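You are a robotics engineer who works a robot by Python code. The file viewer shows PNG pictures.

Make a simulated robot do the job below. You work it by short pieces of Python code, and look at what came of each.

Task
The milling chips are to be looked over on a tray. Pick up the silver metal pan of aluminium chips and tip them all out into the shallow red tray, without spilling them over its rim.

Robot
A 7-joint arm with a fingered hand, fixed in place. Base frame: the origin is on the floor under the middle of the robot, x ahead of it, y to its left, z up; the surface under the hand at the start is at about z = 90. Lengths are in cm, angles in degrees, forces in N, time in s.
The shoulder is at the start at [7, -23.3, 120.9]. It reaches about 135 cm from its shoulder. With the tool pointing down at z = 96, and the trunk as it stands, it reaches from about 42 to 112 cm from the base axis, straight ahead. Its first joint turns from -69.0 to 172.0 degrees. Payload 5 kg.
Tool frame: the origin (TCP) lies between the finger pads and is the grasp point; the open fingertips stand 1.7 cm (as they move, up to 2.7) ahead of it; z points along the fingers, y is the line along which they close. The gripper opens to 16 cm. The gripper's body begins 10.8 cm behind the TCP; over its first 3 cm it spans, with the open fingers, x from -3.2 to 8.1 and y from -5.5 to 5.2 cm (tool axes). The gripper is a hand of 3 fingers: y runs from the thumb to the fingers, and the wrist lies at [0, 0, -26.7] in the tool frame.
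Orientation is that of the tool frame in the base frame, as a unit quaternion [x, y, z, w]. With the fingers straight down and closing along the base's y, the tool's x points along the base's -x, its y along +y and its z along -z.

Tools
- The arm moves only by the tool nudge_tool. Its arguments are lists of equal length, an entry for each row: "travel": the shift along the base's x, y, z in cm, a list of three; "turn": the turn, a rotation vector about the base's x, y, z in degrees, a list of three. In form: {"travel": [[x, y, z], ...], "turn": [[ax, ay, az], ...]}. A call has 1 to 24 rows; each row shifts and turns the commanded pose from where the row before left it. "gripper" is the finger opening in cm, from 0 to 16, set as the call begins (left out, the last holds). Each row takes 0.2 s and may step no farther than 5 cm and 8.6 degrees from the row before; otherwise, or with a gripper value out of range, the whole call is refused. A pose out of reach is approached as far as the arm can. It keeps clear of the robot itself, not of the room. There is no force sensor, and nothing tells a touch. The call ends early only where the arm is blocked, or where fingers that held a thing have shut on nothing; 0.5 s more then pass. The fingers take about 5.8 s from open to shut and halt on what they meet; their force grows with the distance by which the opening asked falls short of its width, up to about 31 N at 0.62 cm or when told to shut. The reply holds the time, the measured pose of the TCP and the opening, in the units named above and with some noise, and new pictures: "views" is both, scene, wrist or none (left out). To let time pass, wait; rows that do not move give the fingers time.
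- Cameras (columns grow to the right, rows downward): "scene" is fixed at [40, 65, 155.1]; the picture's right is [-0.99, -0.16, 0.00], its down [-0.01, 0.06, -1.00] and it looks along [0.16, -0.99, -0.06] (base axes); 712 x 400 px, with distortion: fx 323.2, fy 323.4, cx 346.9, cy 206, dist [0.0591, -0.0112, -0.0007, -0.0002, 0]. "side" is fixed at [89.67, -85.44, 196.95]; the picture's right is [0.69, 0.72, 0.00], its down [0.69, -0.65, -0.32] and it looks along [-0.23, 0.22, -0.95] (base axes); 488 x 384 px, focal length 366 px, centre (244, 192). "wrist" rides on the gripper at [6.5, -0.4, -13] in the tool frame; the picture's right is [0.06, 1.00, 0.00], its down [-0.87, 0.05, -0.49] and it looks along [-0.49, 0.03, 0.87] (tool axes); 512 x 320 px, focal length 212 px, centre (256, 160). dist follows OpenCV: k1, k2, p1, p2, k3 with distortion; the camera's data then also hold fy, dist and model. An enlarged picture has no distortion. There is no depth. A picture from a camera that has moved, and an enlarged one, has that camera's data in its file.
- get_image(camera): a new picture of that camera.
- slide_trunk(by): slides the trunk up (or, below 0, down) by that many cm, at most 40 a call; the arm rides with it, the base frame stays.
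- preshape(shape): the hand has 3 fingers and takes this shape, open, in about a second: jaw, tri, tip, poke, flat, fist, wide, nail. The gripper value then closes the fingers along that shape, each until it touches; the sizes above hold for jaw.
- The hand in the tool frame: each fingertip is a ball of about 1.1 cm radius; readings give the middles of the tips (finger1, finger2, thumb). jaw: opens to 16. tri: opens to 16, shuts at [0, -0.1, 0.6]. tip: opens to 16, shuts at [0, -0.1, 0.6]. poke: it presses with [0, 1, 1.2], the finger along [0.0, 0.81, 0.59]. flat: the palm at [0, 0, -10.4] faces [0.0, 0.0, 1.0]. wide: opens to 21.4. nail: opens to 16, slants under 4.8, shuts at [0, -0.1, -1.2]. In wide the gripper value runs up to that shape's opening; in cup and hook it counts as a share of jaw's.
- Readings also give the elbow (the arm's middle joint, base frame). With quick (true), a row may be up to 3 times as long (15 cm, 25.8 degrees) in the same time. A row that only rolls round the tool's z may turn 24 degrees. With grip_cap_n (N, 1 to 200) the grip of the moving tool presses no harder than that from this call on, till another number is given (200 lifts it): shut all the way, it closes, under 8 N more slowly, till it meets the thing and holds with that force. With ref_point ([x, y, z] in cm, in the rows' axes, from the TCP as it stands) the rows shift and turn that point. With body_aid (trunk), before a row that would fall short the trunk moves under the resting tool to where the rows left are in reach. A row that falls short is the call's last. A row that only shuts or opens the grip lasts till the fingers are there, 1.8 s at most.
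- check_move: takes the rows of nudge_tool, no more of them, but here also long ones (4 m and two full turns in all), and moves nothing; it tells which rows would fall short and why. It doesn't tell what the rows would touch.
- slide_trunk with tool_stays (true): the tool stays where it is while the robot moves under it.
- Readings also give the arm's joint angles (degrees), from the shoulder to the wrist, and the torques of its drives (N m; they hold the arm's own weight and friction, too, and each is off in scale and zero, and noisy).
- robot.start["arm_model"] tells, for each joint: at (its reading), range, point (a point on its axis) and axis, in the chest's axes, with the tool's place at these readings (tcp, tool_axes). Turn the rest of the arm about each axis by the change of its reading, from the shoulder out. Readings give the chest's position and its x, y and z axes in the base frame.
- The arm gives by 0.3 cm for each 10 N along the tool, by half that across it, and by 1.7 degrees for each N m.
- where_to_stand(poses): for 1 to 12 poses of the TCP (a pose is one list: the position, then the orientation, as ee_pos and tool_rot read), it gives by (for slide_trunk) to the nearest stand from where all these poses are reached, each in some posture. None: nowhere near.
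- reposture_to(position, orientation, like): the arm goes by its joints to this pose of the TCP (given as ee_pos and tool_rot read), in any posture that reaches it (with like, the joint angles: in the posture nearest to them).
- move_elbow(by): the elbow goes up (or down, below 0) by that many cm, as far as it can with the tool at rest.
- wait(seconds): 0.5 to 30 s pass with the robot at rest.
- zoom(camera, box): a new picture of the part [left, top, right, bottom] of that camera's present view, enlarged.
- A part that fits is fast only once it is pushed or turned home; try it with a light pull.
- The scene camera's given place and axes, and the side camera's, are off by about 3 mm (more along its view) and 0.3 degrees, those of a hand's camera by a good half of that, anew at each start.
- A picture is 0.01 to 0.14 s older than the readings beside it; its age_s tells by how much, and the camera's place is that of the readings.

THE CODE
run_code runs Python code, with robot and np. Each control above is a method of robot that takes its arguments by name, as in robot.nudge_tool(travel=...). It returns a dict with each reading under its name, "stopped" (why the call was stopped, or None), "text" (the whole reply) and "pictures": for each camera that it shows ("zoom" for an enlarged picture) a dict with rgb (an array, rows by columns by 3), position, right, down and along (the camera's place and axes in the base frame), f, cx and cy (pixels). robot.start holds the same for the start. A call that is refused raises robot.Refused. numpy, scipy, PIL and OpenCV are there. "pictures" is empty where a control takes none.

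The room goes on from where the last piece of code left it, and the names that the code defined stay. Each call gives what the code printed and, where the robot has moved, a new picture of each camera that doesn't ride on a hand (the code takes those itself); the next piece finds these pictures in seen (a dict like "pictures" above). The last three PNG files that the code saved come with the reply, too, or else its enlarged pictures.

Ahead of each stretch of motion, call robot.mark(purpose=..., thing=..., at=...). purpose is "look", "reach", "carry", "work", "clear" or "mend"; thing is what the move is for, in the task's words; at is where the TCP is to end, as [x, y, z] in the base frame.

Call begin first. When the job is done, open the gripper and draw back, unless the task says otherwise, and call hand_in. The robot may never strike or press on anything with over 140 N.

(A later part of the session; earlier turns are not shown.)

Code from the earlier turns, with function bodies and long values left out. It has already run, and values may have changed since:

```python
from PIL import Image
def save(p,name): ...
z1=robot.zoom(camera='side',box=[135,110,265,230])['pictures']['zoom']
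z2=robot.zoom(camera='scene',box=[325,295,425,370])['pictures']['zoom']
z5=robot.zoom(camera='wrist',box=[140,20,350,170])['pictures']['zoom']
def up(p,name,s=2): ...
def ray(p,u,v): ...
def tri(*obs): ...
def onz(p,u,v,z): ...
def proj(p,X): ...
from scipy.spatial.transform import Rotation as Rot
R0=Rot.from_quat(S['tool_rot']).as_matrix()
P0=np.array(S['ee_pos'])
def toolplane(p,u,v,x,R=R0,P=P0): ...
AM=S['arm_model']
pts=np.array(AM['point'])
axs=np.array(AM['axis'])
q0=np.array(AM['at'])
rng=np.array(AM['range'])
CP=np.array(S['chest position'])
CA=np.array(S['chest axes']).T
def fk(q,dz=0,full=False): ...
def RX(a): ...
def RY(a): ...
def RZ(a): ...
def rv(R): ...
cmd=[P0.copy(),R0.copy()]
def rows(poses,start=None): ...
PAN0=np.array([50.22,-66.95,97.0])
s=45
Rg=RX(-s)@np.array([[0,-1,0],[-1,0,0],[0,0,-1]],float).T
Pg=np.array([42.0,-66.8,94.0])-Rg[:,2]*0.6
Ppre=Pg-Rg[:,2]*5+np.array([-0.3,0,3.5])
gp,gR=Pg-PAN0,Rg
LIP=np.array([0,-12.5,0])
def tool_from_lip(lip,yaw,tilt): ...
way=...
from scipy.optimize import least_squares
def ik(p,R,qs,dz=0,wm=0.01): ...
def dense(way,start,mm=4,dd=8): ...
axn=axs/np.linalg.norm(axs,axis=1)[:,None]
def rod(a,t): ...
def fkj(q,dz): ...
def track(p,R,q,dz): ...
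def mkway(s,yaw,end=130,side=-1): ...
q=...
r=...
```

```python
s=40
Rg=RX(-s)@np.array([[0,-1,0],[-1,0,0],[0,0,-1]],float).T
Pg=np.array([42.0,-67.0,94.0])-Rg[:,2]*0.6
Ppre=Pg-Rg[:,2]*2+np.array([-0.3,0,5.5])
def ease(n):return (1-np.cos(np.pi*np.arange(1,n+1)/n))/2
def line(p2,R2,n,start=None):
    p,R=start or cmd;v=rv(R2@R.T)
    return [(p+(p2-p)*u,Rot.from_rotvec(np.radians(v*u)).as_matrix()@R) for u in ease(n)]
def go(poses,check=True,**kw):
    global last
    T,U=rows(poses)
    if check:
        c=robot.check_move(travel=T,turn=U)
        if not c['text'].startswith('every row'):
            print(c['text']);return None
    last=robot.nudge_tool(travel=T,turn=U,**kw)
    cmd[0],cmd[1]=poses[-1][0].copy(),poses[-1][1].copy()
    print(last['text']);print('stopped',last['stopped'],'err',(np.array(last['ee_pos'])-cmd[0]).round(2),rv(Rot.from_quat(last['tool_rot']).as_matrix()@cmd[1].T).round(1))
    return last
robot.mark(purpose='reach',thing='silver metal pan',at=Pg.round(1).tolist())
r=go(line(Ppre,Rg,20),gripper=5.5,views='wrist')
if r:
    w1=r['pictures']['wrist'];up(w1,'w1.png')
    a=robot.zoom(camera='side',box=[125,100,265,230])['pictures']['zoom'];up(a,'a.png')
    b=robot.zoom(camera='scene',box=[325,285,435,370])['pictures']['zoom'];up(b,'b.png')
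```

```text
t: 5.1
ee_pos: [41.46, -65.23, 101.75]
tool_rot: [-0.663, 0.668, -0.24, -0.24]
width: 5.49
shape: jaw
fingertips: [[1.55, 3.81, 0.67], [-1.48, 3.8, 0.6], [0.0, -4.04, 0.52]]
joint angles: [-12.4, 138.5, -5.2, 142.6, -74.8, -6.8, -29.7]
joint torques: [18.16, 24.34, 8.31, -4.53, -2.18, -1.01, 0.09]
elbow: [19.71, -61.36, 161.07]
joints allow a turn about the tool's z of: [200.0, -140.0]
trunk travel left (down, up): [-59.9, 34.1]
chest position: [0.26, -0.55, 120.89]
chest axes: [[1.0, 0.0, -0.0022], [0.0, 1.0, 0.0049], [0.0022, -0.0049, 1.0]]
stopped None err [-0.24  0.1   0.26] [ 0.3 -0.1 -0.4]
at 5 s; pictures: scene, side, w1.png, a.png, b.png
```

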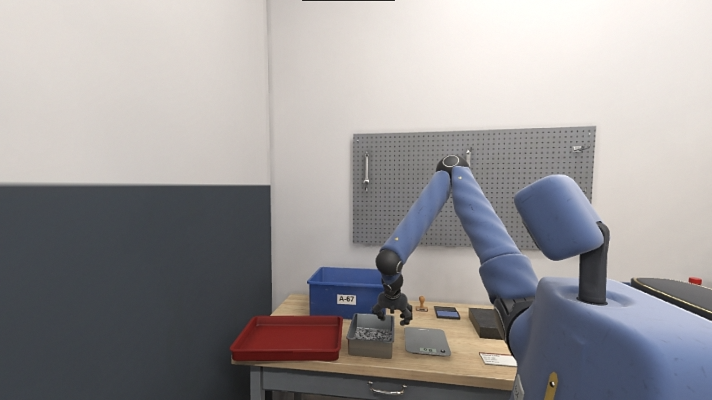

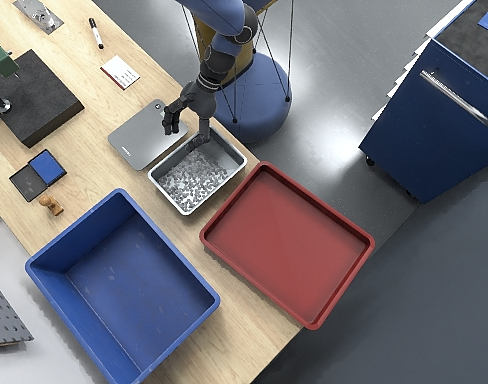

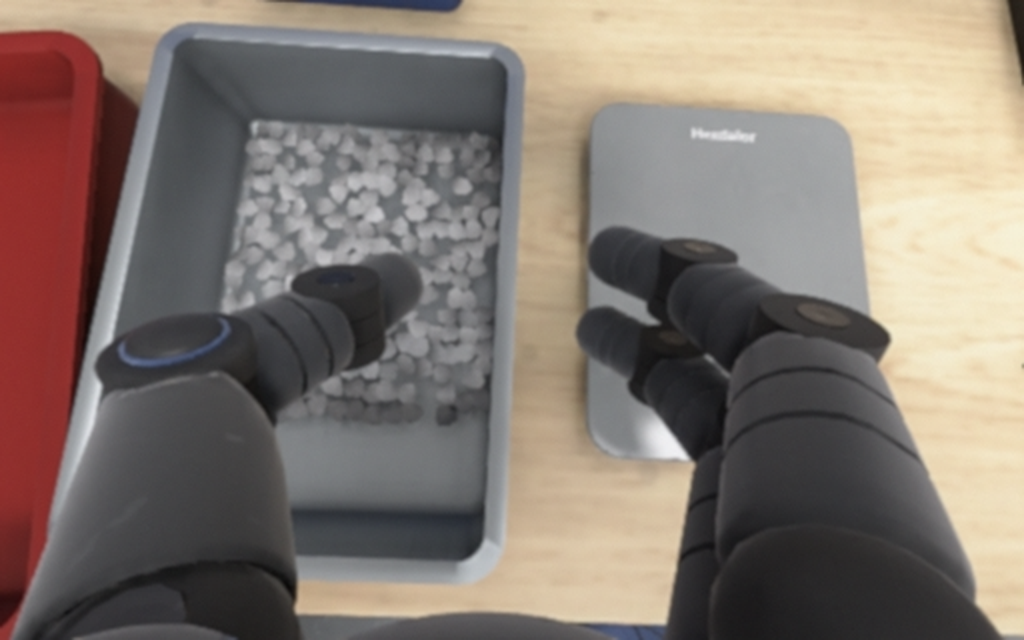

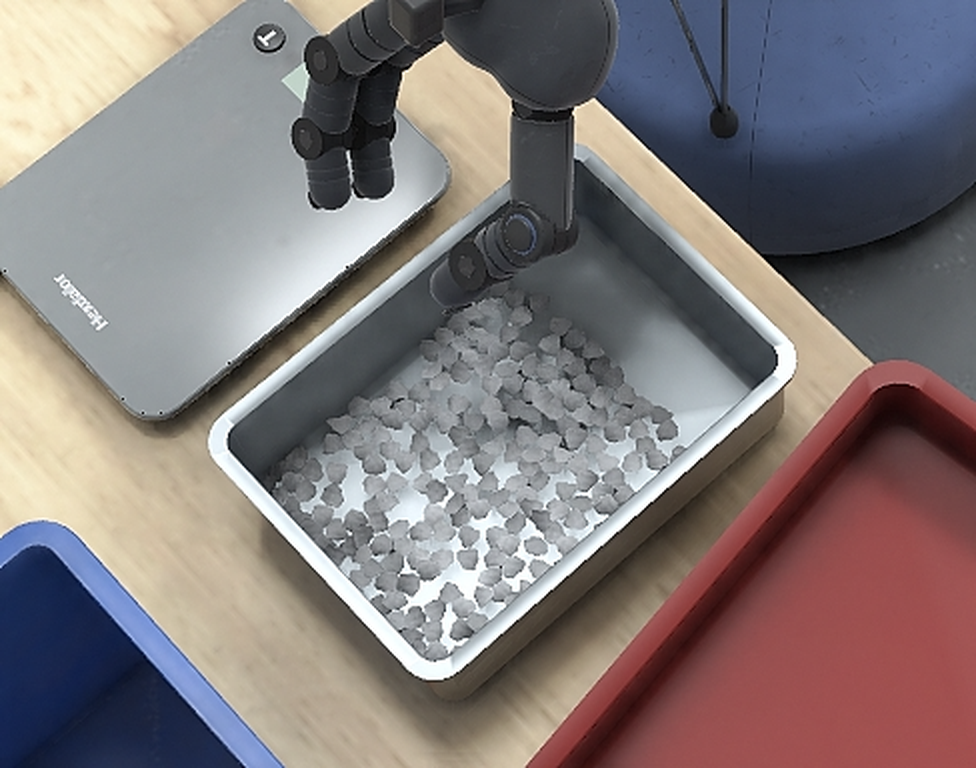

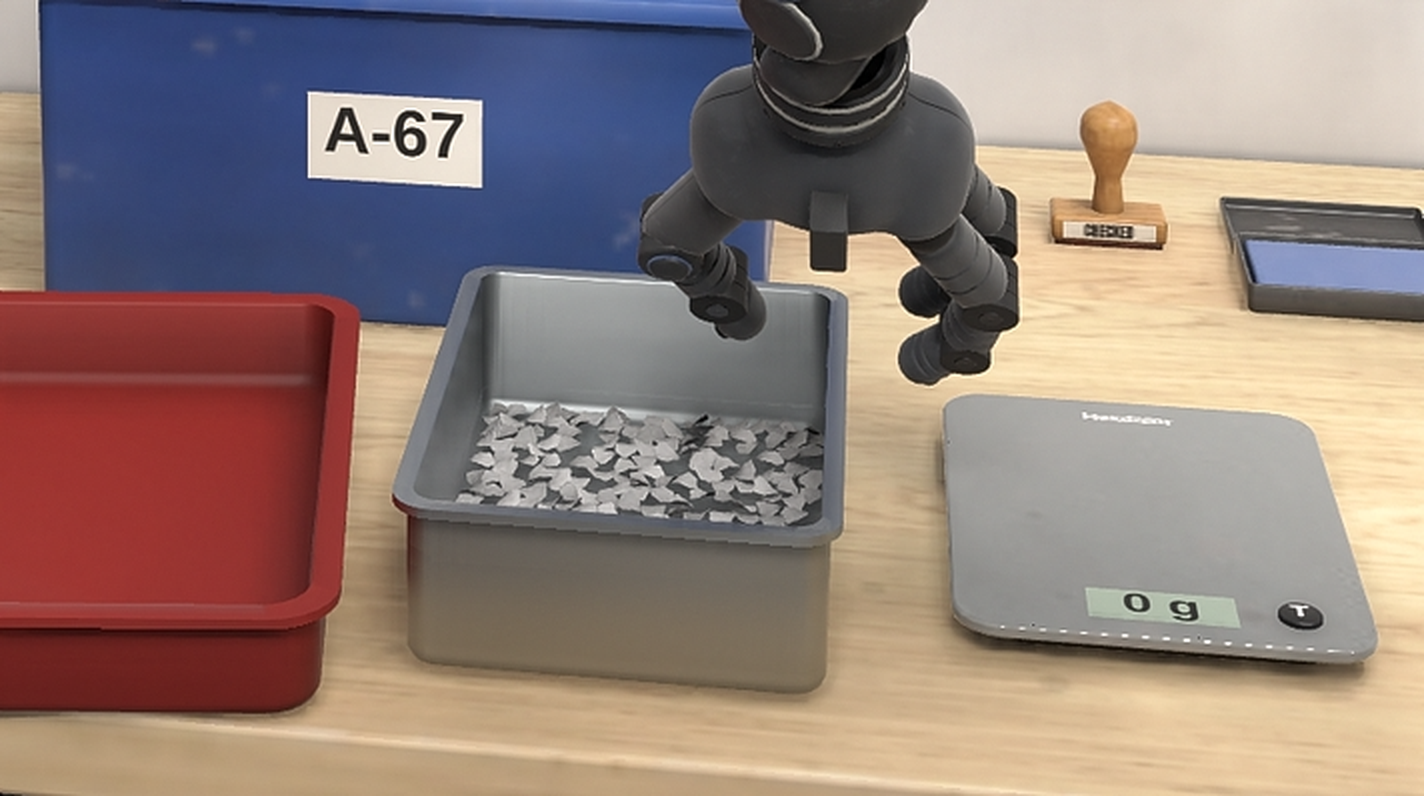

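```python
for nm,u,v in [('outer far',524,100),('inner far',505,100),('outer near',505,520),('inner near',485,520)]:
    print(nm,onz(w1,u/2,v/2,97))
print('corner --',tri((w1,526/2,44/2),(z5,83,41),(z1,70,204),(z2,462,108)))
print('corner -+',tri((w1,502/2,587/2),(z5,425,64),(z1,275,38),(z2,457,254)))
print('corner +-',tri((w1,162/2,20/2),(z5,111,268.5),(z1,200,343),(z2,243,97)))
print('floor corner +-',tri((w1,250/2,121/2),(z5,279/2,466/2)))
print('floor edge',onz(w1,487/2,420/2,90.3),onz(w1,500/2,140/2,90.3))
print('scale logo',tri((w1,722/2,135/2),(a,80/2,302/2),(b,1127/2,418/2)))
print('scale edge',onz(w1,590/2,150/2,92),onz(w1,587/2,420/2,92))
Rn=Rot.from_quat(last['tool_rot']).as_matrix();Pn=np.array(last['ee_pos'])
print('thumb PIP',toolplane(w1,87,170,1.4,Rn,Pn),'DIP',toolplane(w1,167,139,1.2,Rn,Pn))
print('f1 PIP',toolplane(w1,411,158,2.8,Rn,Pn),'DIP',toolplane(w1,350,124,2.7,Rn,Pn))
for t in last['fingertips']:
    X=Pn+Rn@t;print(X.round(2),(proj(a,X)*2).round(),(proj(b,X)*2).round(),(proj(w1,X)*2).round())
```

```text
outer far [ 41.17 -76.68  97.  ]
inner far [ 42.13 -76.61  97.  ]
outer near [ 41.23 -56.79  97.  ]
inner near [ 42.07 -56.77  97.  ]
corner -- (array([ 41.15, -79.45,  97.37]), [0.12, 0.24, 0.33, 0.1])
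corner -+ (array([ 41.15, -54.36,  96.92]), [0.18, 0.47, 0.34, 0.1])
corner +- (array([ 59.37, -79.54,  97.18]), [0.13, 0.4, 0.37, 0.13])
floor corner +- (array([ 58.17, -78.64,  91.02]), [0.25, 0.25])
floor edge [ 42.31 -60.51  90.3 ] [ 42.41 -78.75  90.3 ]
scale logo (array([ 28.42, -78.71,  92.13]), [0.15, 0.22, 0.12])
scale edge [ 36.72 -77.34  92.  ] [ 36.72 -60.83  92.  ]
thumb PIP [ 1.4  -7.23 -5.61] DIP [ 1.2  -5.36 -1.66]
f1 PIP [ 2.8   6.2  -5.53] DIP [ 2.7   5.32 -1.33]
[ 37.64 -66.83 102.21] [321. 184.] [929. 294.] [625. 257.]
[ 37.67 -64.45 100.33] [365. 173.] [929. 360.] [610. 333.]
[ 45.5  -65.59 101.36] [447. 281.] [744. 314.] [399. 286.]
at 5 s; pictures: none, as the robot has not moved
```

```python
Pg=np.array([42.1,-67.1,94.15])
tq_free=np.array(last['joint torques'])
r=go(line(Pg,Rg,6))
if r and not r['stopped']:
    r=go([(Pg,Rg)]*2,gripper=0,views='wrist')
    w2=r['pictures']['wrist'];up(w2,'w1.png')
    a=robot.zoom(camera='side',box=[125,100,265,230])['pictures']['zoom'];up(a,'a.png')
    b=robot.zoom(camera='scene',box=[325,285,435,370])['pictures']['zoom'];up(b,'b.png')
```

```text
t: 6.6
ee_pos: [41.9, -66.85, 94.32]
tool_rot: [0.666, -0.664, 0.24, 0.24]
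width: 5.49
shape: jaw
fingertips: [[1.55, 3.81, 0.67], [-1.48, 3.8, 0.6], [0.0, -4.04, 0.52]]
joint angles: [-21.4, 134.3, -6.2, 140.4, -73.5, -15.7, -27.6]
joint torques: [21.77, 25.85, 8.27, -1.74, -2.09, -0.95, 0.06]
elbow: [24.63, -63.86, 155.67]
joints allow a turn about the tool's z of: [200.0, -140.0]
trunk travel left (down, up): [-59.9, 34.1]
chest position: [0.32, -0.61, 120.8]
chest axes: [[1.0, 0.0, -0.0027], [0.0001, 1.0, 0.0054], [0.0027, -0.0054, 1.0]]
stopped None err [-0.2   0.25  0.17] [0.3 0.1 0.2]
t: 9.2
ee_pos: [41.97, -67.0, 94.29]
tool_rot: [0.667, -0.664, 0.239, 0.239]
width: 0.15
shape: jaw
fingertips: [[1.48, 1.2, 0.49], [-1.54, 1.25, 0.55], [-0.05, -0.61, 0.4]]
joint angles: [-21.5, 134.3, -6.1, 140.4, -73.4, -15.7, -27.5]
joint torques: [21.87, 26.78, 9.0, -1.89, -2.65, -0.97, 0.15]
elbow: [25.03, -63.79, 155.7]
joints allow a turn about the tool's z of: [200.0, -140.0]
trunk travel left (down, up): [-59.9, 34.1]
chest position: [0.32, -0.62, 120.8]
chest axes: [[1.0, 0.0, -0.0027], [0.0, 1.0, 0.0054], [0.0027, -0.0054, 1.0]]
stopped None err [-0.13  0.1   0.14] [0.5 0.1 0.2]
at 9 s; pictures: scene, side, w1.png, a.png, b.png
```

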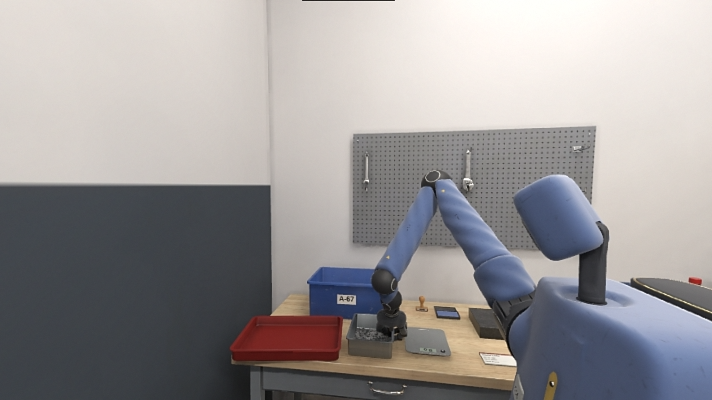

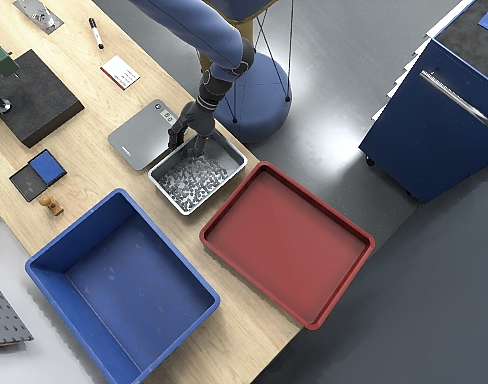

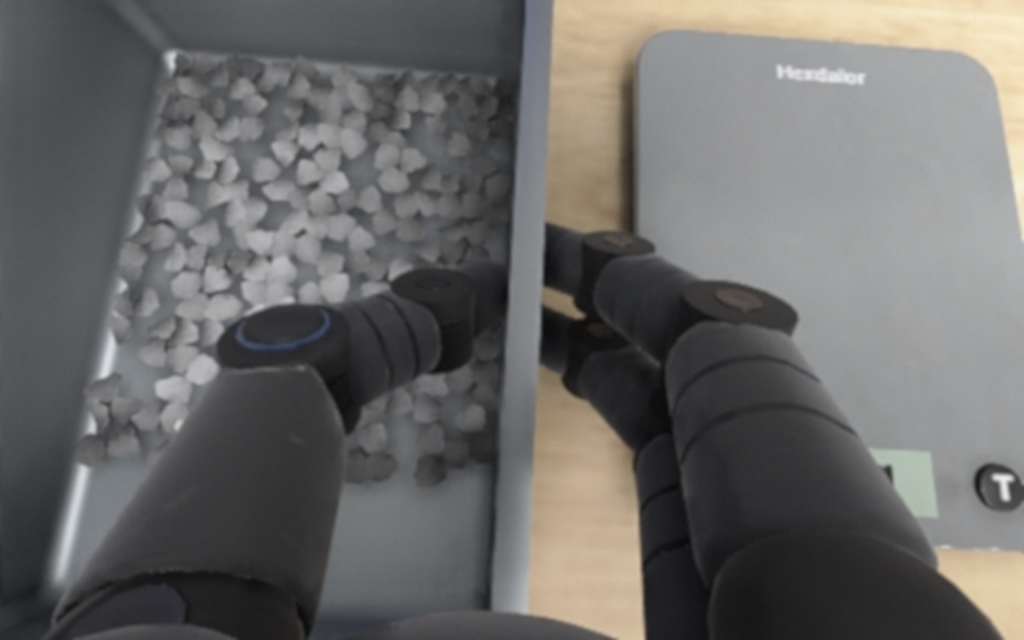

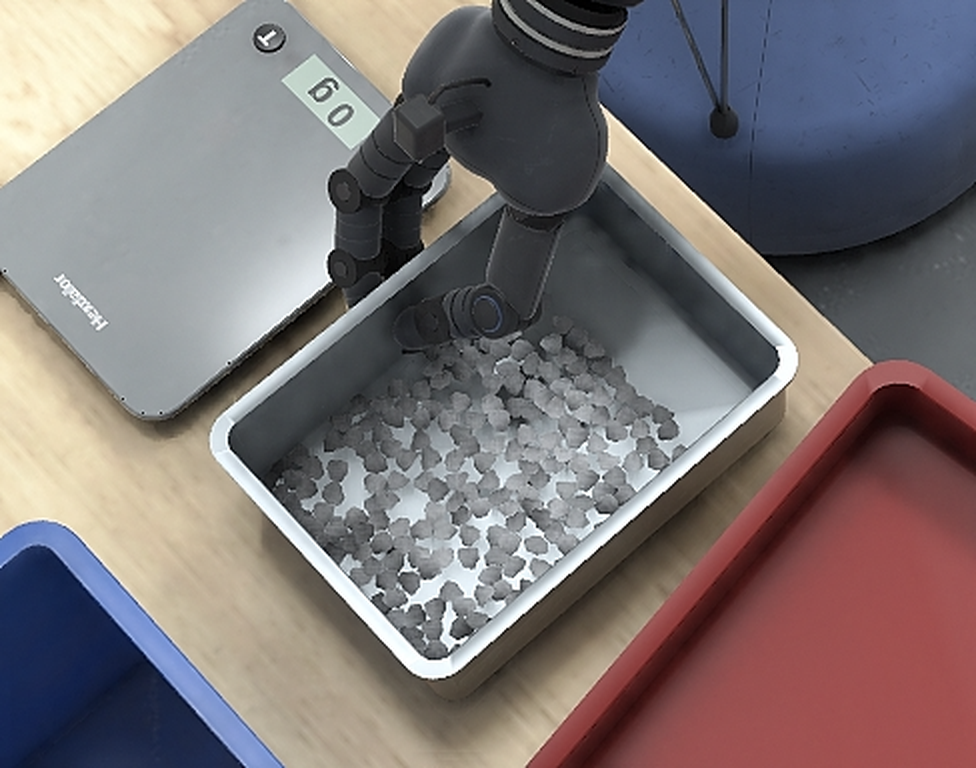

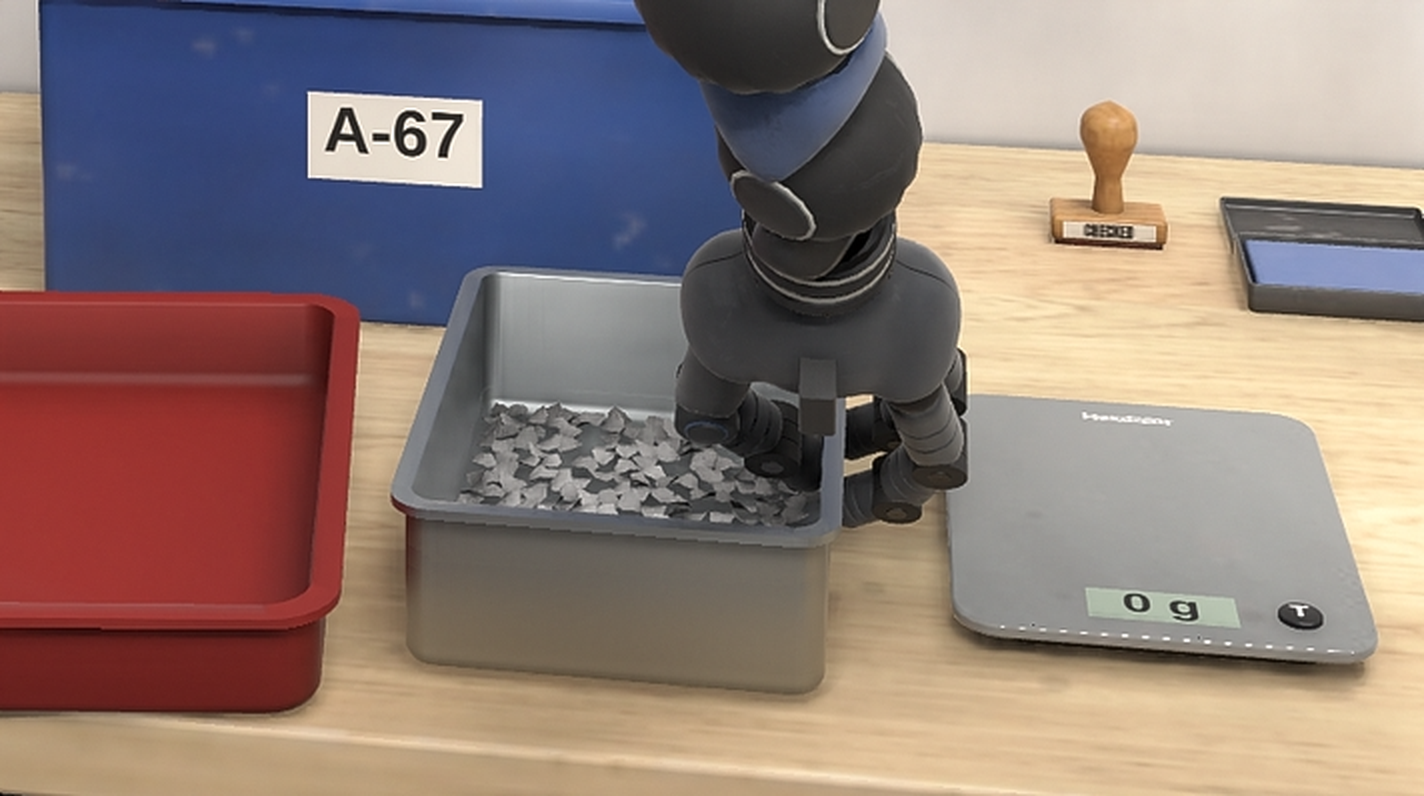

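```python
robot.mark(purpose='carry',thing='silver metal pan',at=[84,-50,108])
r=go(line(Pg+[0,0,5],Rg,7),views='wrist')
w3=r['pictures']['wrist'];up(w3,'w1.png')
a=robot.zoom(camera='side',box=[125,100,265,230])['pictures']['zoom'];up(a,'a.png')
b=robot.zoom(camera='scene',box=[325,285,435,370])['pictures']['zoom'];up(b,'b.png')
```

```text
t: 11.1
ee_pos: [42.08, -66.94, 99.26]
tool_rot: [0.666, -0.664, 0.238, 0.243]
width: 0.09
shape: jaw
fingertips: [[1.53, 0.97, 0.45], [-1.46, 1.34, 0.54], [0.01, -0.93, 0.47]]
joint angles: [-14.6, 136.6, -7.0, 140.7, -74.1, -10.3, -31.2]
joint torques: [20.7, 27.12, 9.12, -4.94, -2.74, -1.5, 0.26]
elbow: [20.96, -62.68, 158.85]
joints allow a turn about the tool's z of: [200.0, -140.0]
trunk travel left (down, up): [-59.9, 34.1]
chest position: [0.3, -0.59, 120.8]
chest axes: [[1.0, 0.0, -0.0026], [0.0, 1.0, 0.0052], [0.0026, -0.0052, 1.0]]
stopped None err [-0.02  0.16  0.11] [0.2 0.4 0. ]
at 11 s; pictures: scene, side, w1.png, a.png, b.png
```

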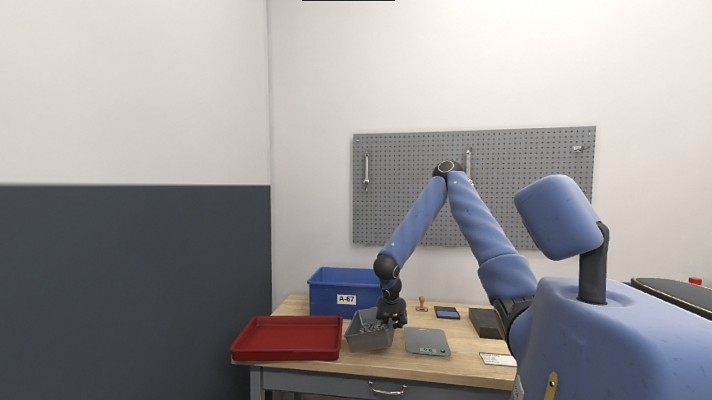

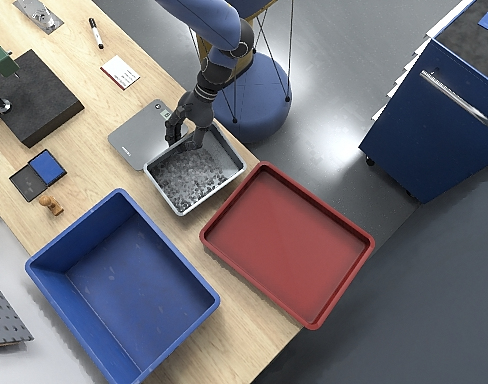

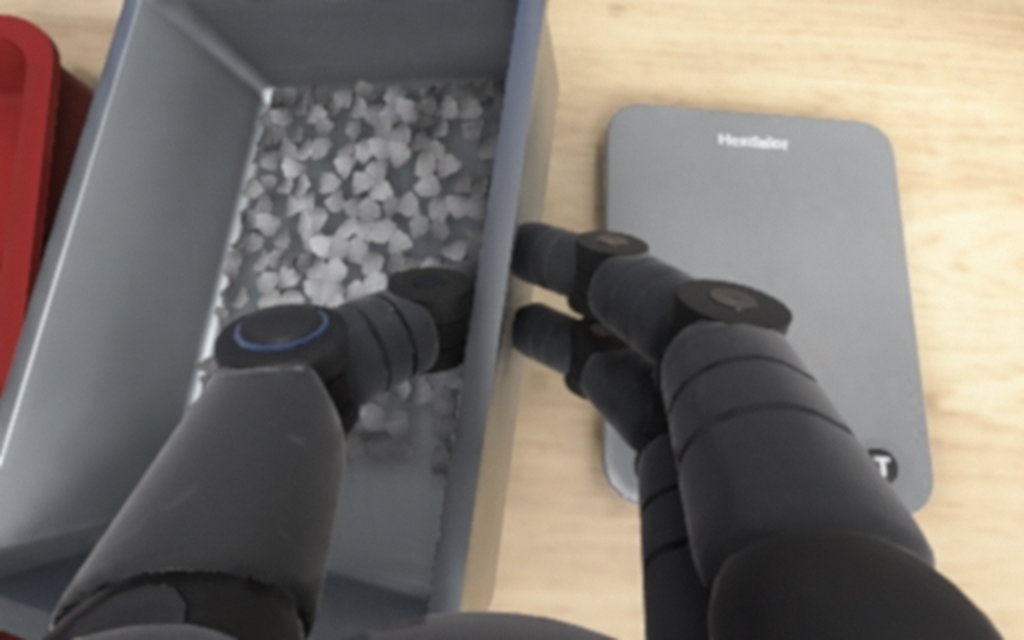

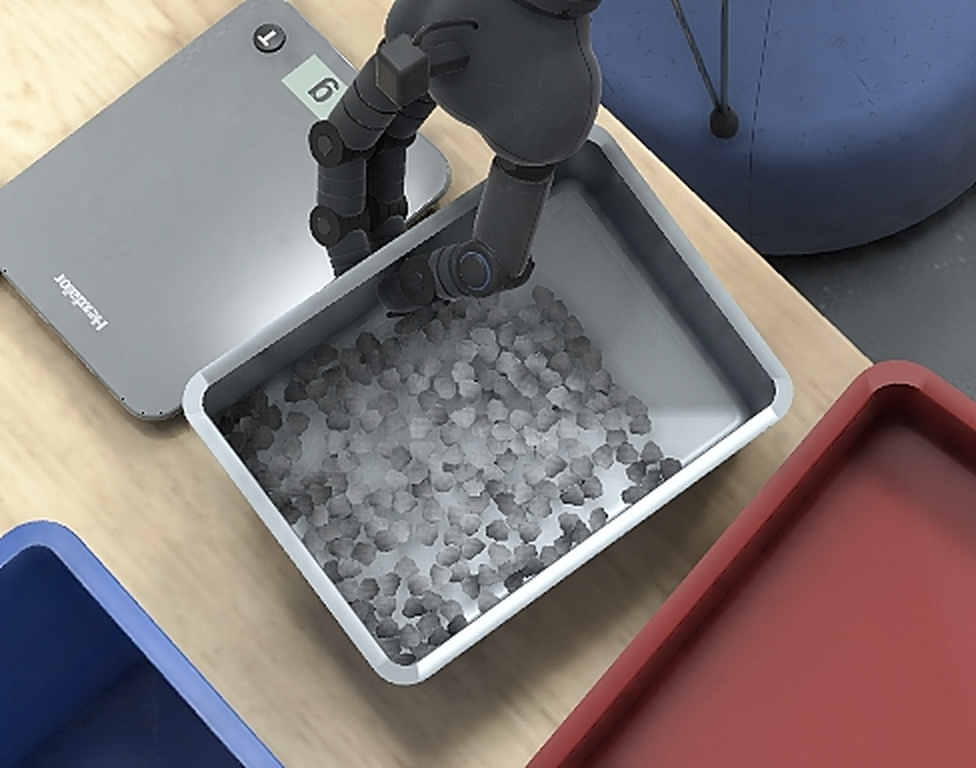

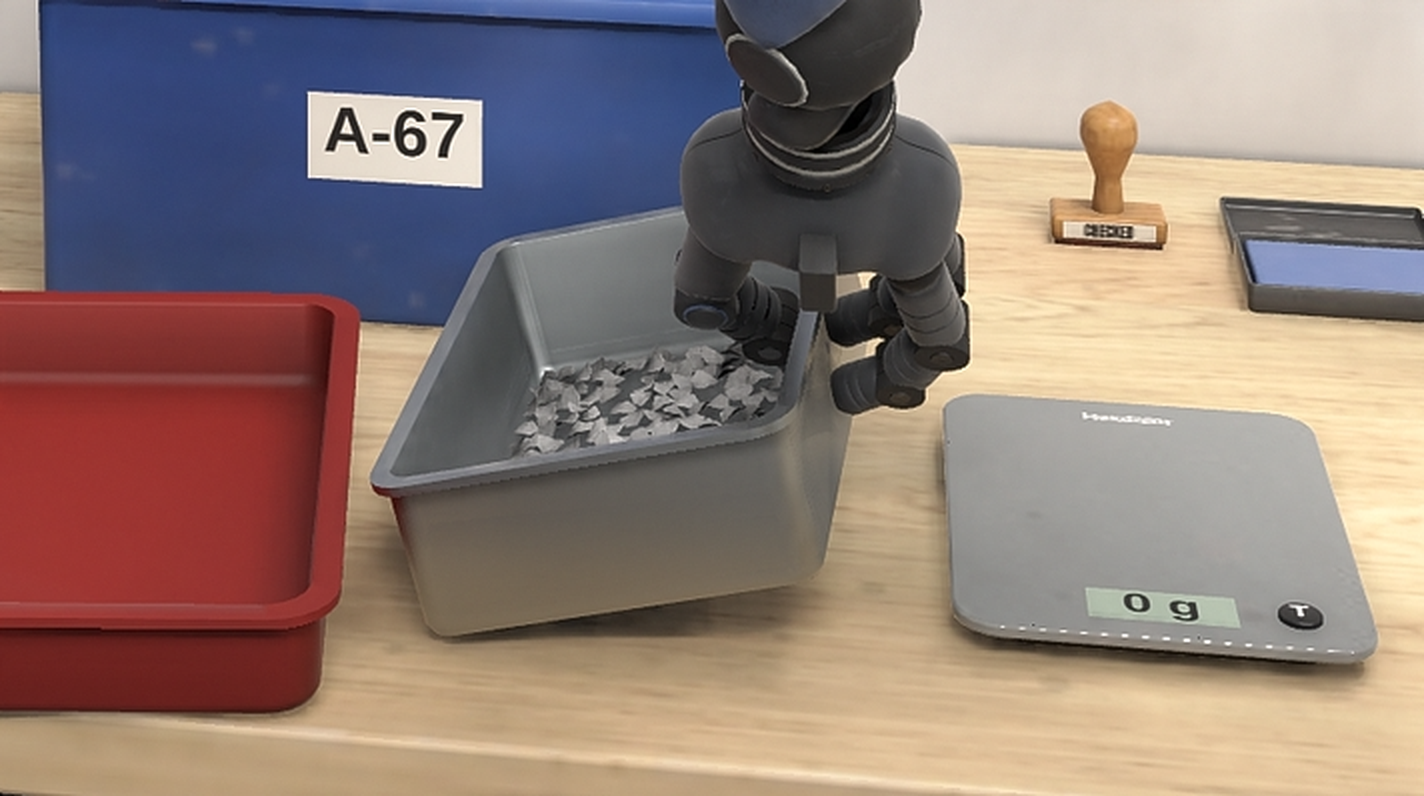

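```python
from PIL import ImageDraw
HW,HL,HH=9.1,12.55,7.0
COR={'--':(-HW,-HL,0),'-+':(-HW,HL,0),'++':(HW,HL,0),'+-':(HW,-HL,0)}
def rrect(a,b,r,z,n=5):
    P=[]
    for (sx,sy,a0) in ((1,1,0),(-1,1,90),(-1,-1,180),(1,-1,270)):
        for t in np.radians(np.linspace(a0,a0+90,n)):P.append([sx*(a-r)+r*np.cos(t),sy*(b-r)+r*np.sin(t),z])
    return np.array(P)
RIM=rrect(HW,HL,1.8,0);BOT=rrect(8.3,11.75,1.1,-HH)
def fitpan(obs,p0,Rp0,pin=None):
    def f(x):
        R=Rot.from_rotvec(x[3:]).as_matrix()@Rp0;p=p0+x[:3]
        res=[(proj(c,p+R@np.array(COR[k] if isinstance(k,str) else k))-np.array([u,v])/2)*np.linalg.norm(p-c['position'])/c['f'] for c,k,u,v in obs]
        if pin is not None: res.append((p+R@pin[0]-pin[1])*0.7)
        return np.concatenate(res)
    r=least_squares(f,np.zeros(6));print('res',np.abs(r.fun).max().round(2))
    return p0+r.x[:3],Rot.from_rotvec(r.x[3:]).as_matrix()@Rp0
def overlay(c,p,R,name):
    im=Image.fromarray(c['rgb']);im=im.resize((im.width*2,im.height*2),Image.LANCZOS);d=ImageDraw.Draw(im)
    for M,col in ((RIM,'lime'),(BOT,'yellow')):
        uv=proj(c,p+M@R.T)*2;d.line([tuple(x) for x in np.r_[uv,uv[:1]]],fill=col,width=1)
    im.save(name)
def meas():return np.array(last['ee_pos']),Rot.from_quat(last['tool_rot']).as_matrix()
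pp,Rp=fitpan([(a,'--',172,388),(a,'-+',597,115),(a,'++',803,402),(a,'+-',396,697),(b,'++',364,494),(b,'-+',792,422),(b,'+-',490,242)],PAN0,np.eye(3))
print(pp,rv(Rp),'lowest',(pp+BOT@Rp.T)[:,2].round(1))
Pn,Rn=meas();print('tips in pan',Rp.T@(Pn+Rn@[0,0.1,0.5]-pp),'sag in tool',Rn.T@rv(Rp))
overlay(a,pp,Rp,'a.png');overlay(b,pp,Rp,'b.png')
```

```text
res 0.41
[ 50.93099724 -67.52568413  99.72736278] [-1.74757944 15.89205381 -5.27268398] lowest [90.3 90.3 90.3 90.4 90.5 94.5 94.6 94.7 94.8 94.8 95.7 95.7 95.7 95.6
 95.5 91.5 91.4 91.3 91.2 91.2]
tips in pan [-8.36801899 -0.47361604 -3.27382072] sag in tool [-15.59712443   1.70334703  -6.10253414]
at 11 s; pictures: a.png, b.png
```

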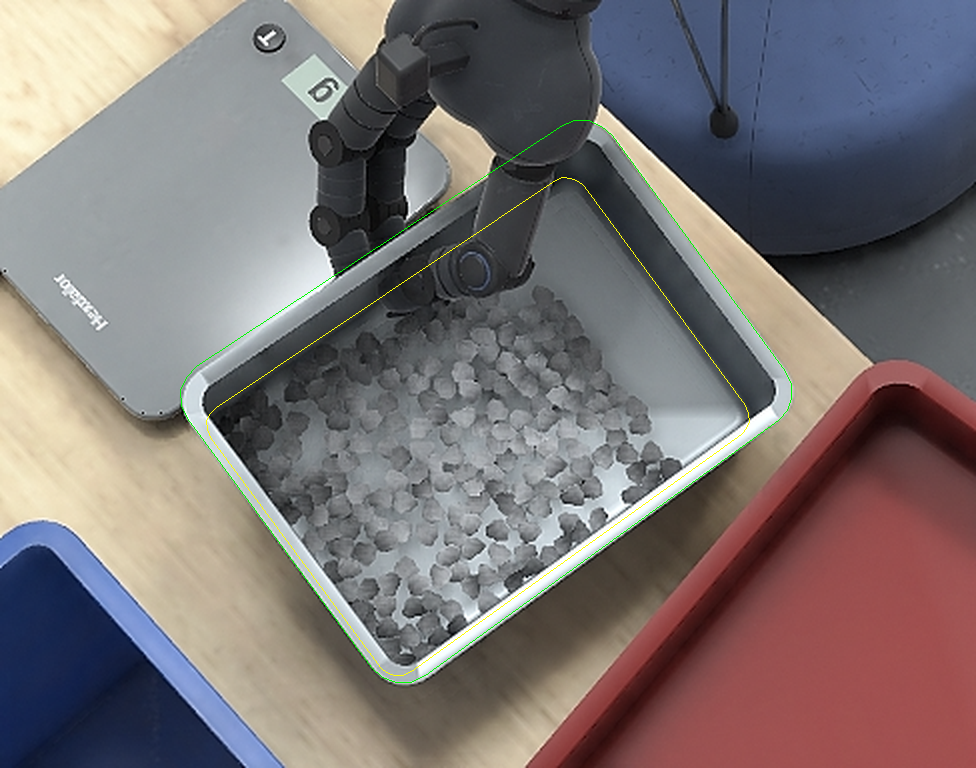

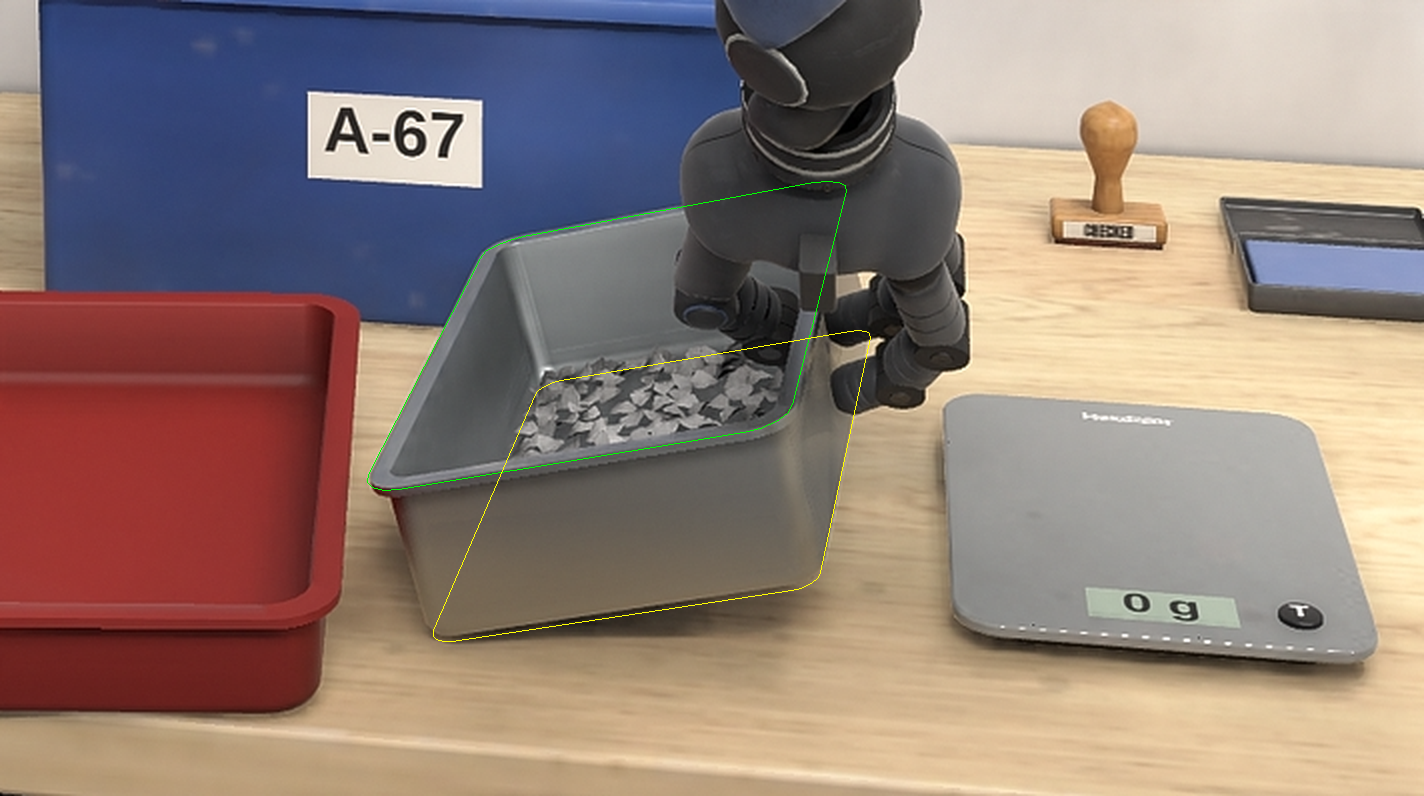

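```python
r=go(line(Pg+[2.5,-0.5,12.5],Rg,7),views='wrist')
if r:
    w4=r['pictures']['wrist'];up(w4,'w1.png')
    a=robot.zoom(camera='side',box=[125,100,265,230])['pictures']['zoom']
    b=robot.zoom(camera='scene',box=[315,275,425,360])['pictures']['zoom']
    Pm,Rm=meas();pp2=Pm+Rm@Rn.T@(pp-Pn);Rp2=Rm@Rn.T@Rp
    overlay(a,pp2,Rp2,'a.png');overlay(b,pp2,Rp2,'b.png')
```

```text
t: 12.9
ee_pos: [44.46, -67.38, 106.86]
tool_rot: [0.666, -0.664, 0.238, 0.243]
width: 0.04
shape: jaw
fingertips: [[1.53, 0.97, 0.45], [-1.52, 1.24, 0.52], [0.02, -0.92, 0.52]]
joint angles: [-7.6, 139.7, -5.3, 137.0, -75.6, -1.6, -38.5]
joint torques: [19.1, 27.3, 10.5, -7.86, -2.63, -1.64, 0.31]
elbow: [16.41, -59.86, 162.49]
joints allow a turn about the tool's z of: [210.0, -130.0]
trunk travel left (down, up): [-59.9, 34.1]
chest position: [0.28, -0.6, 120.8]
chest axes: [[1.0, 0.0, -0.0024], [0.0, 1.0, 0.0053], [0.0024, -0.0053, 1.0]]
stopped None err [-0.14  0.22  0.21] [0.2 0.4 0. ]
at 13 s; pictures: scene, side, w1.png, a.png, b.png
```

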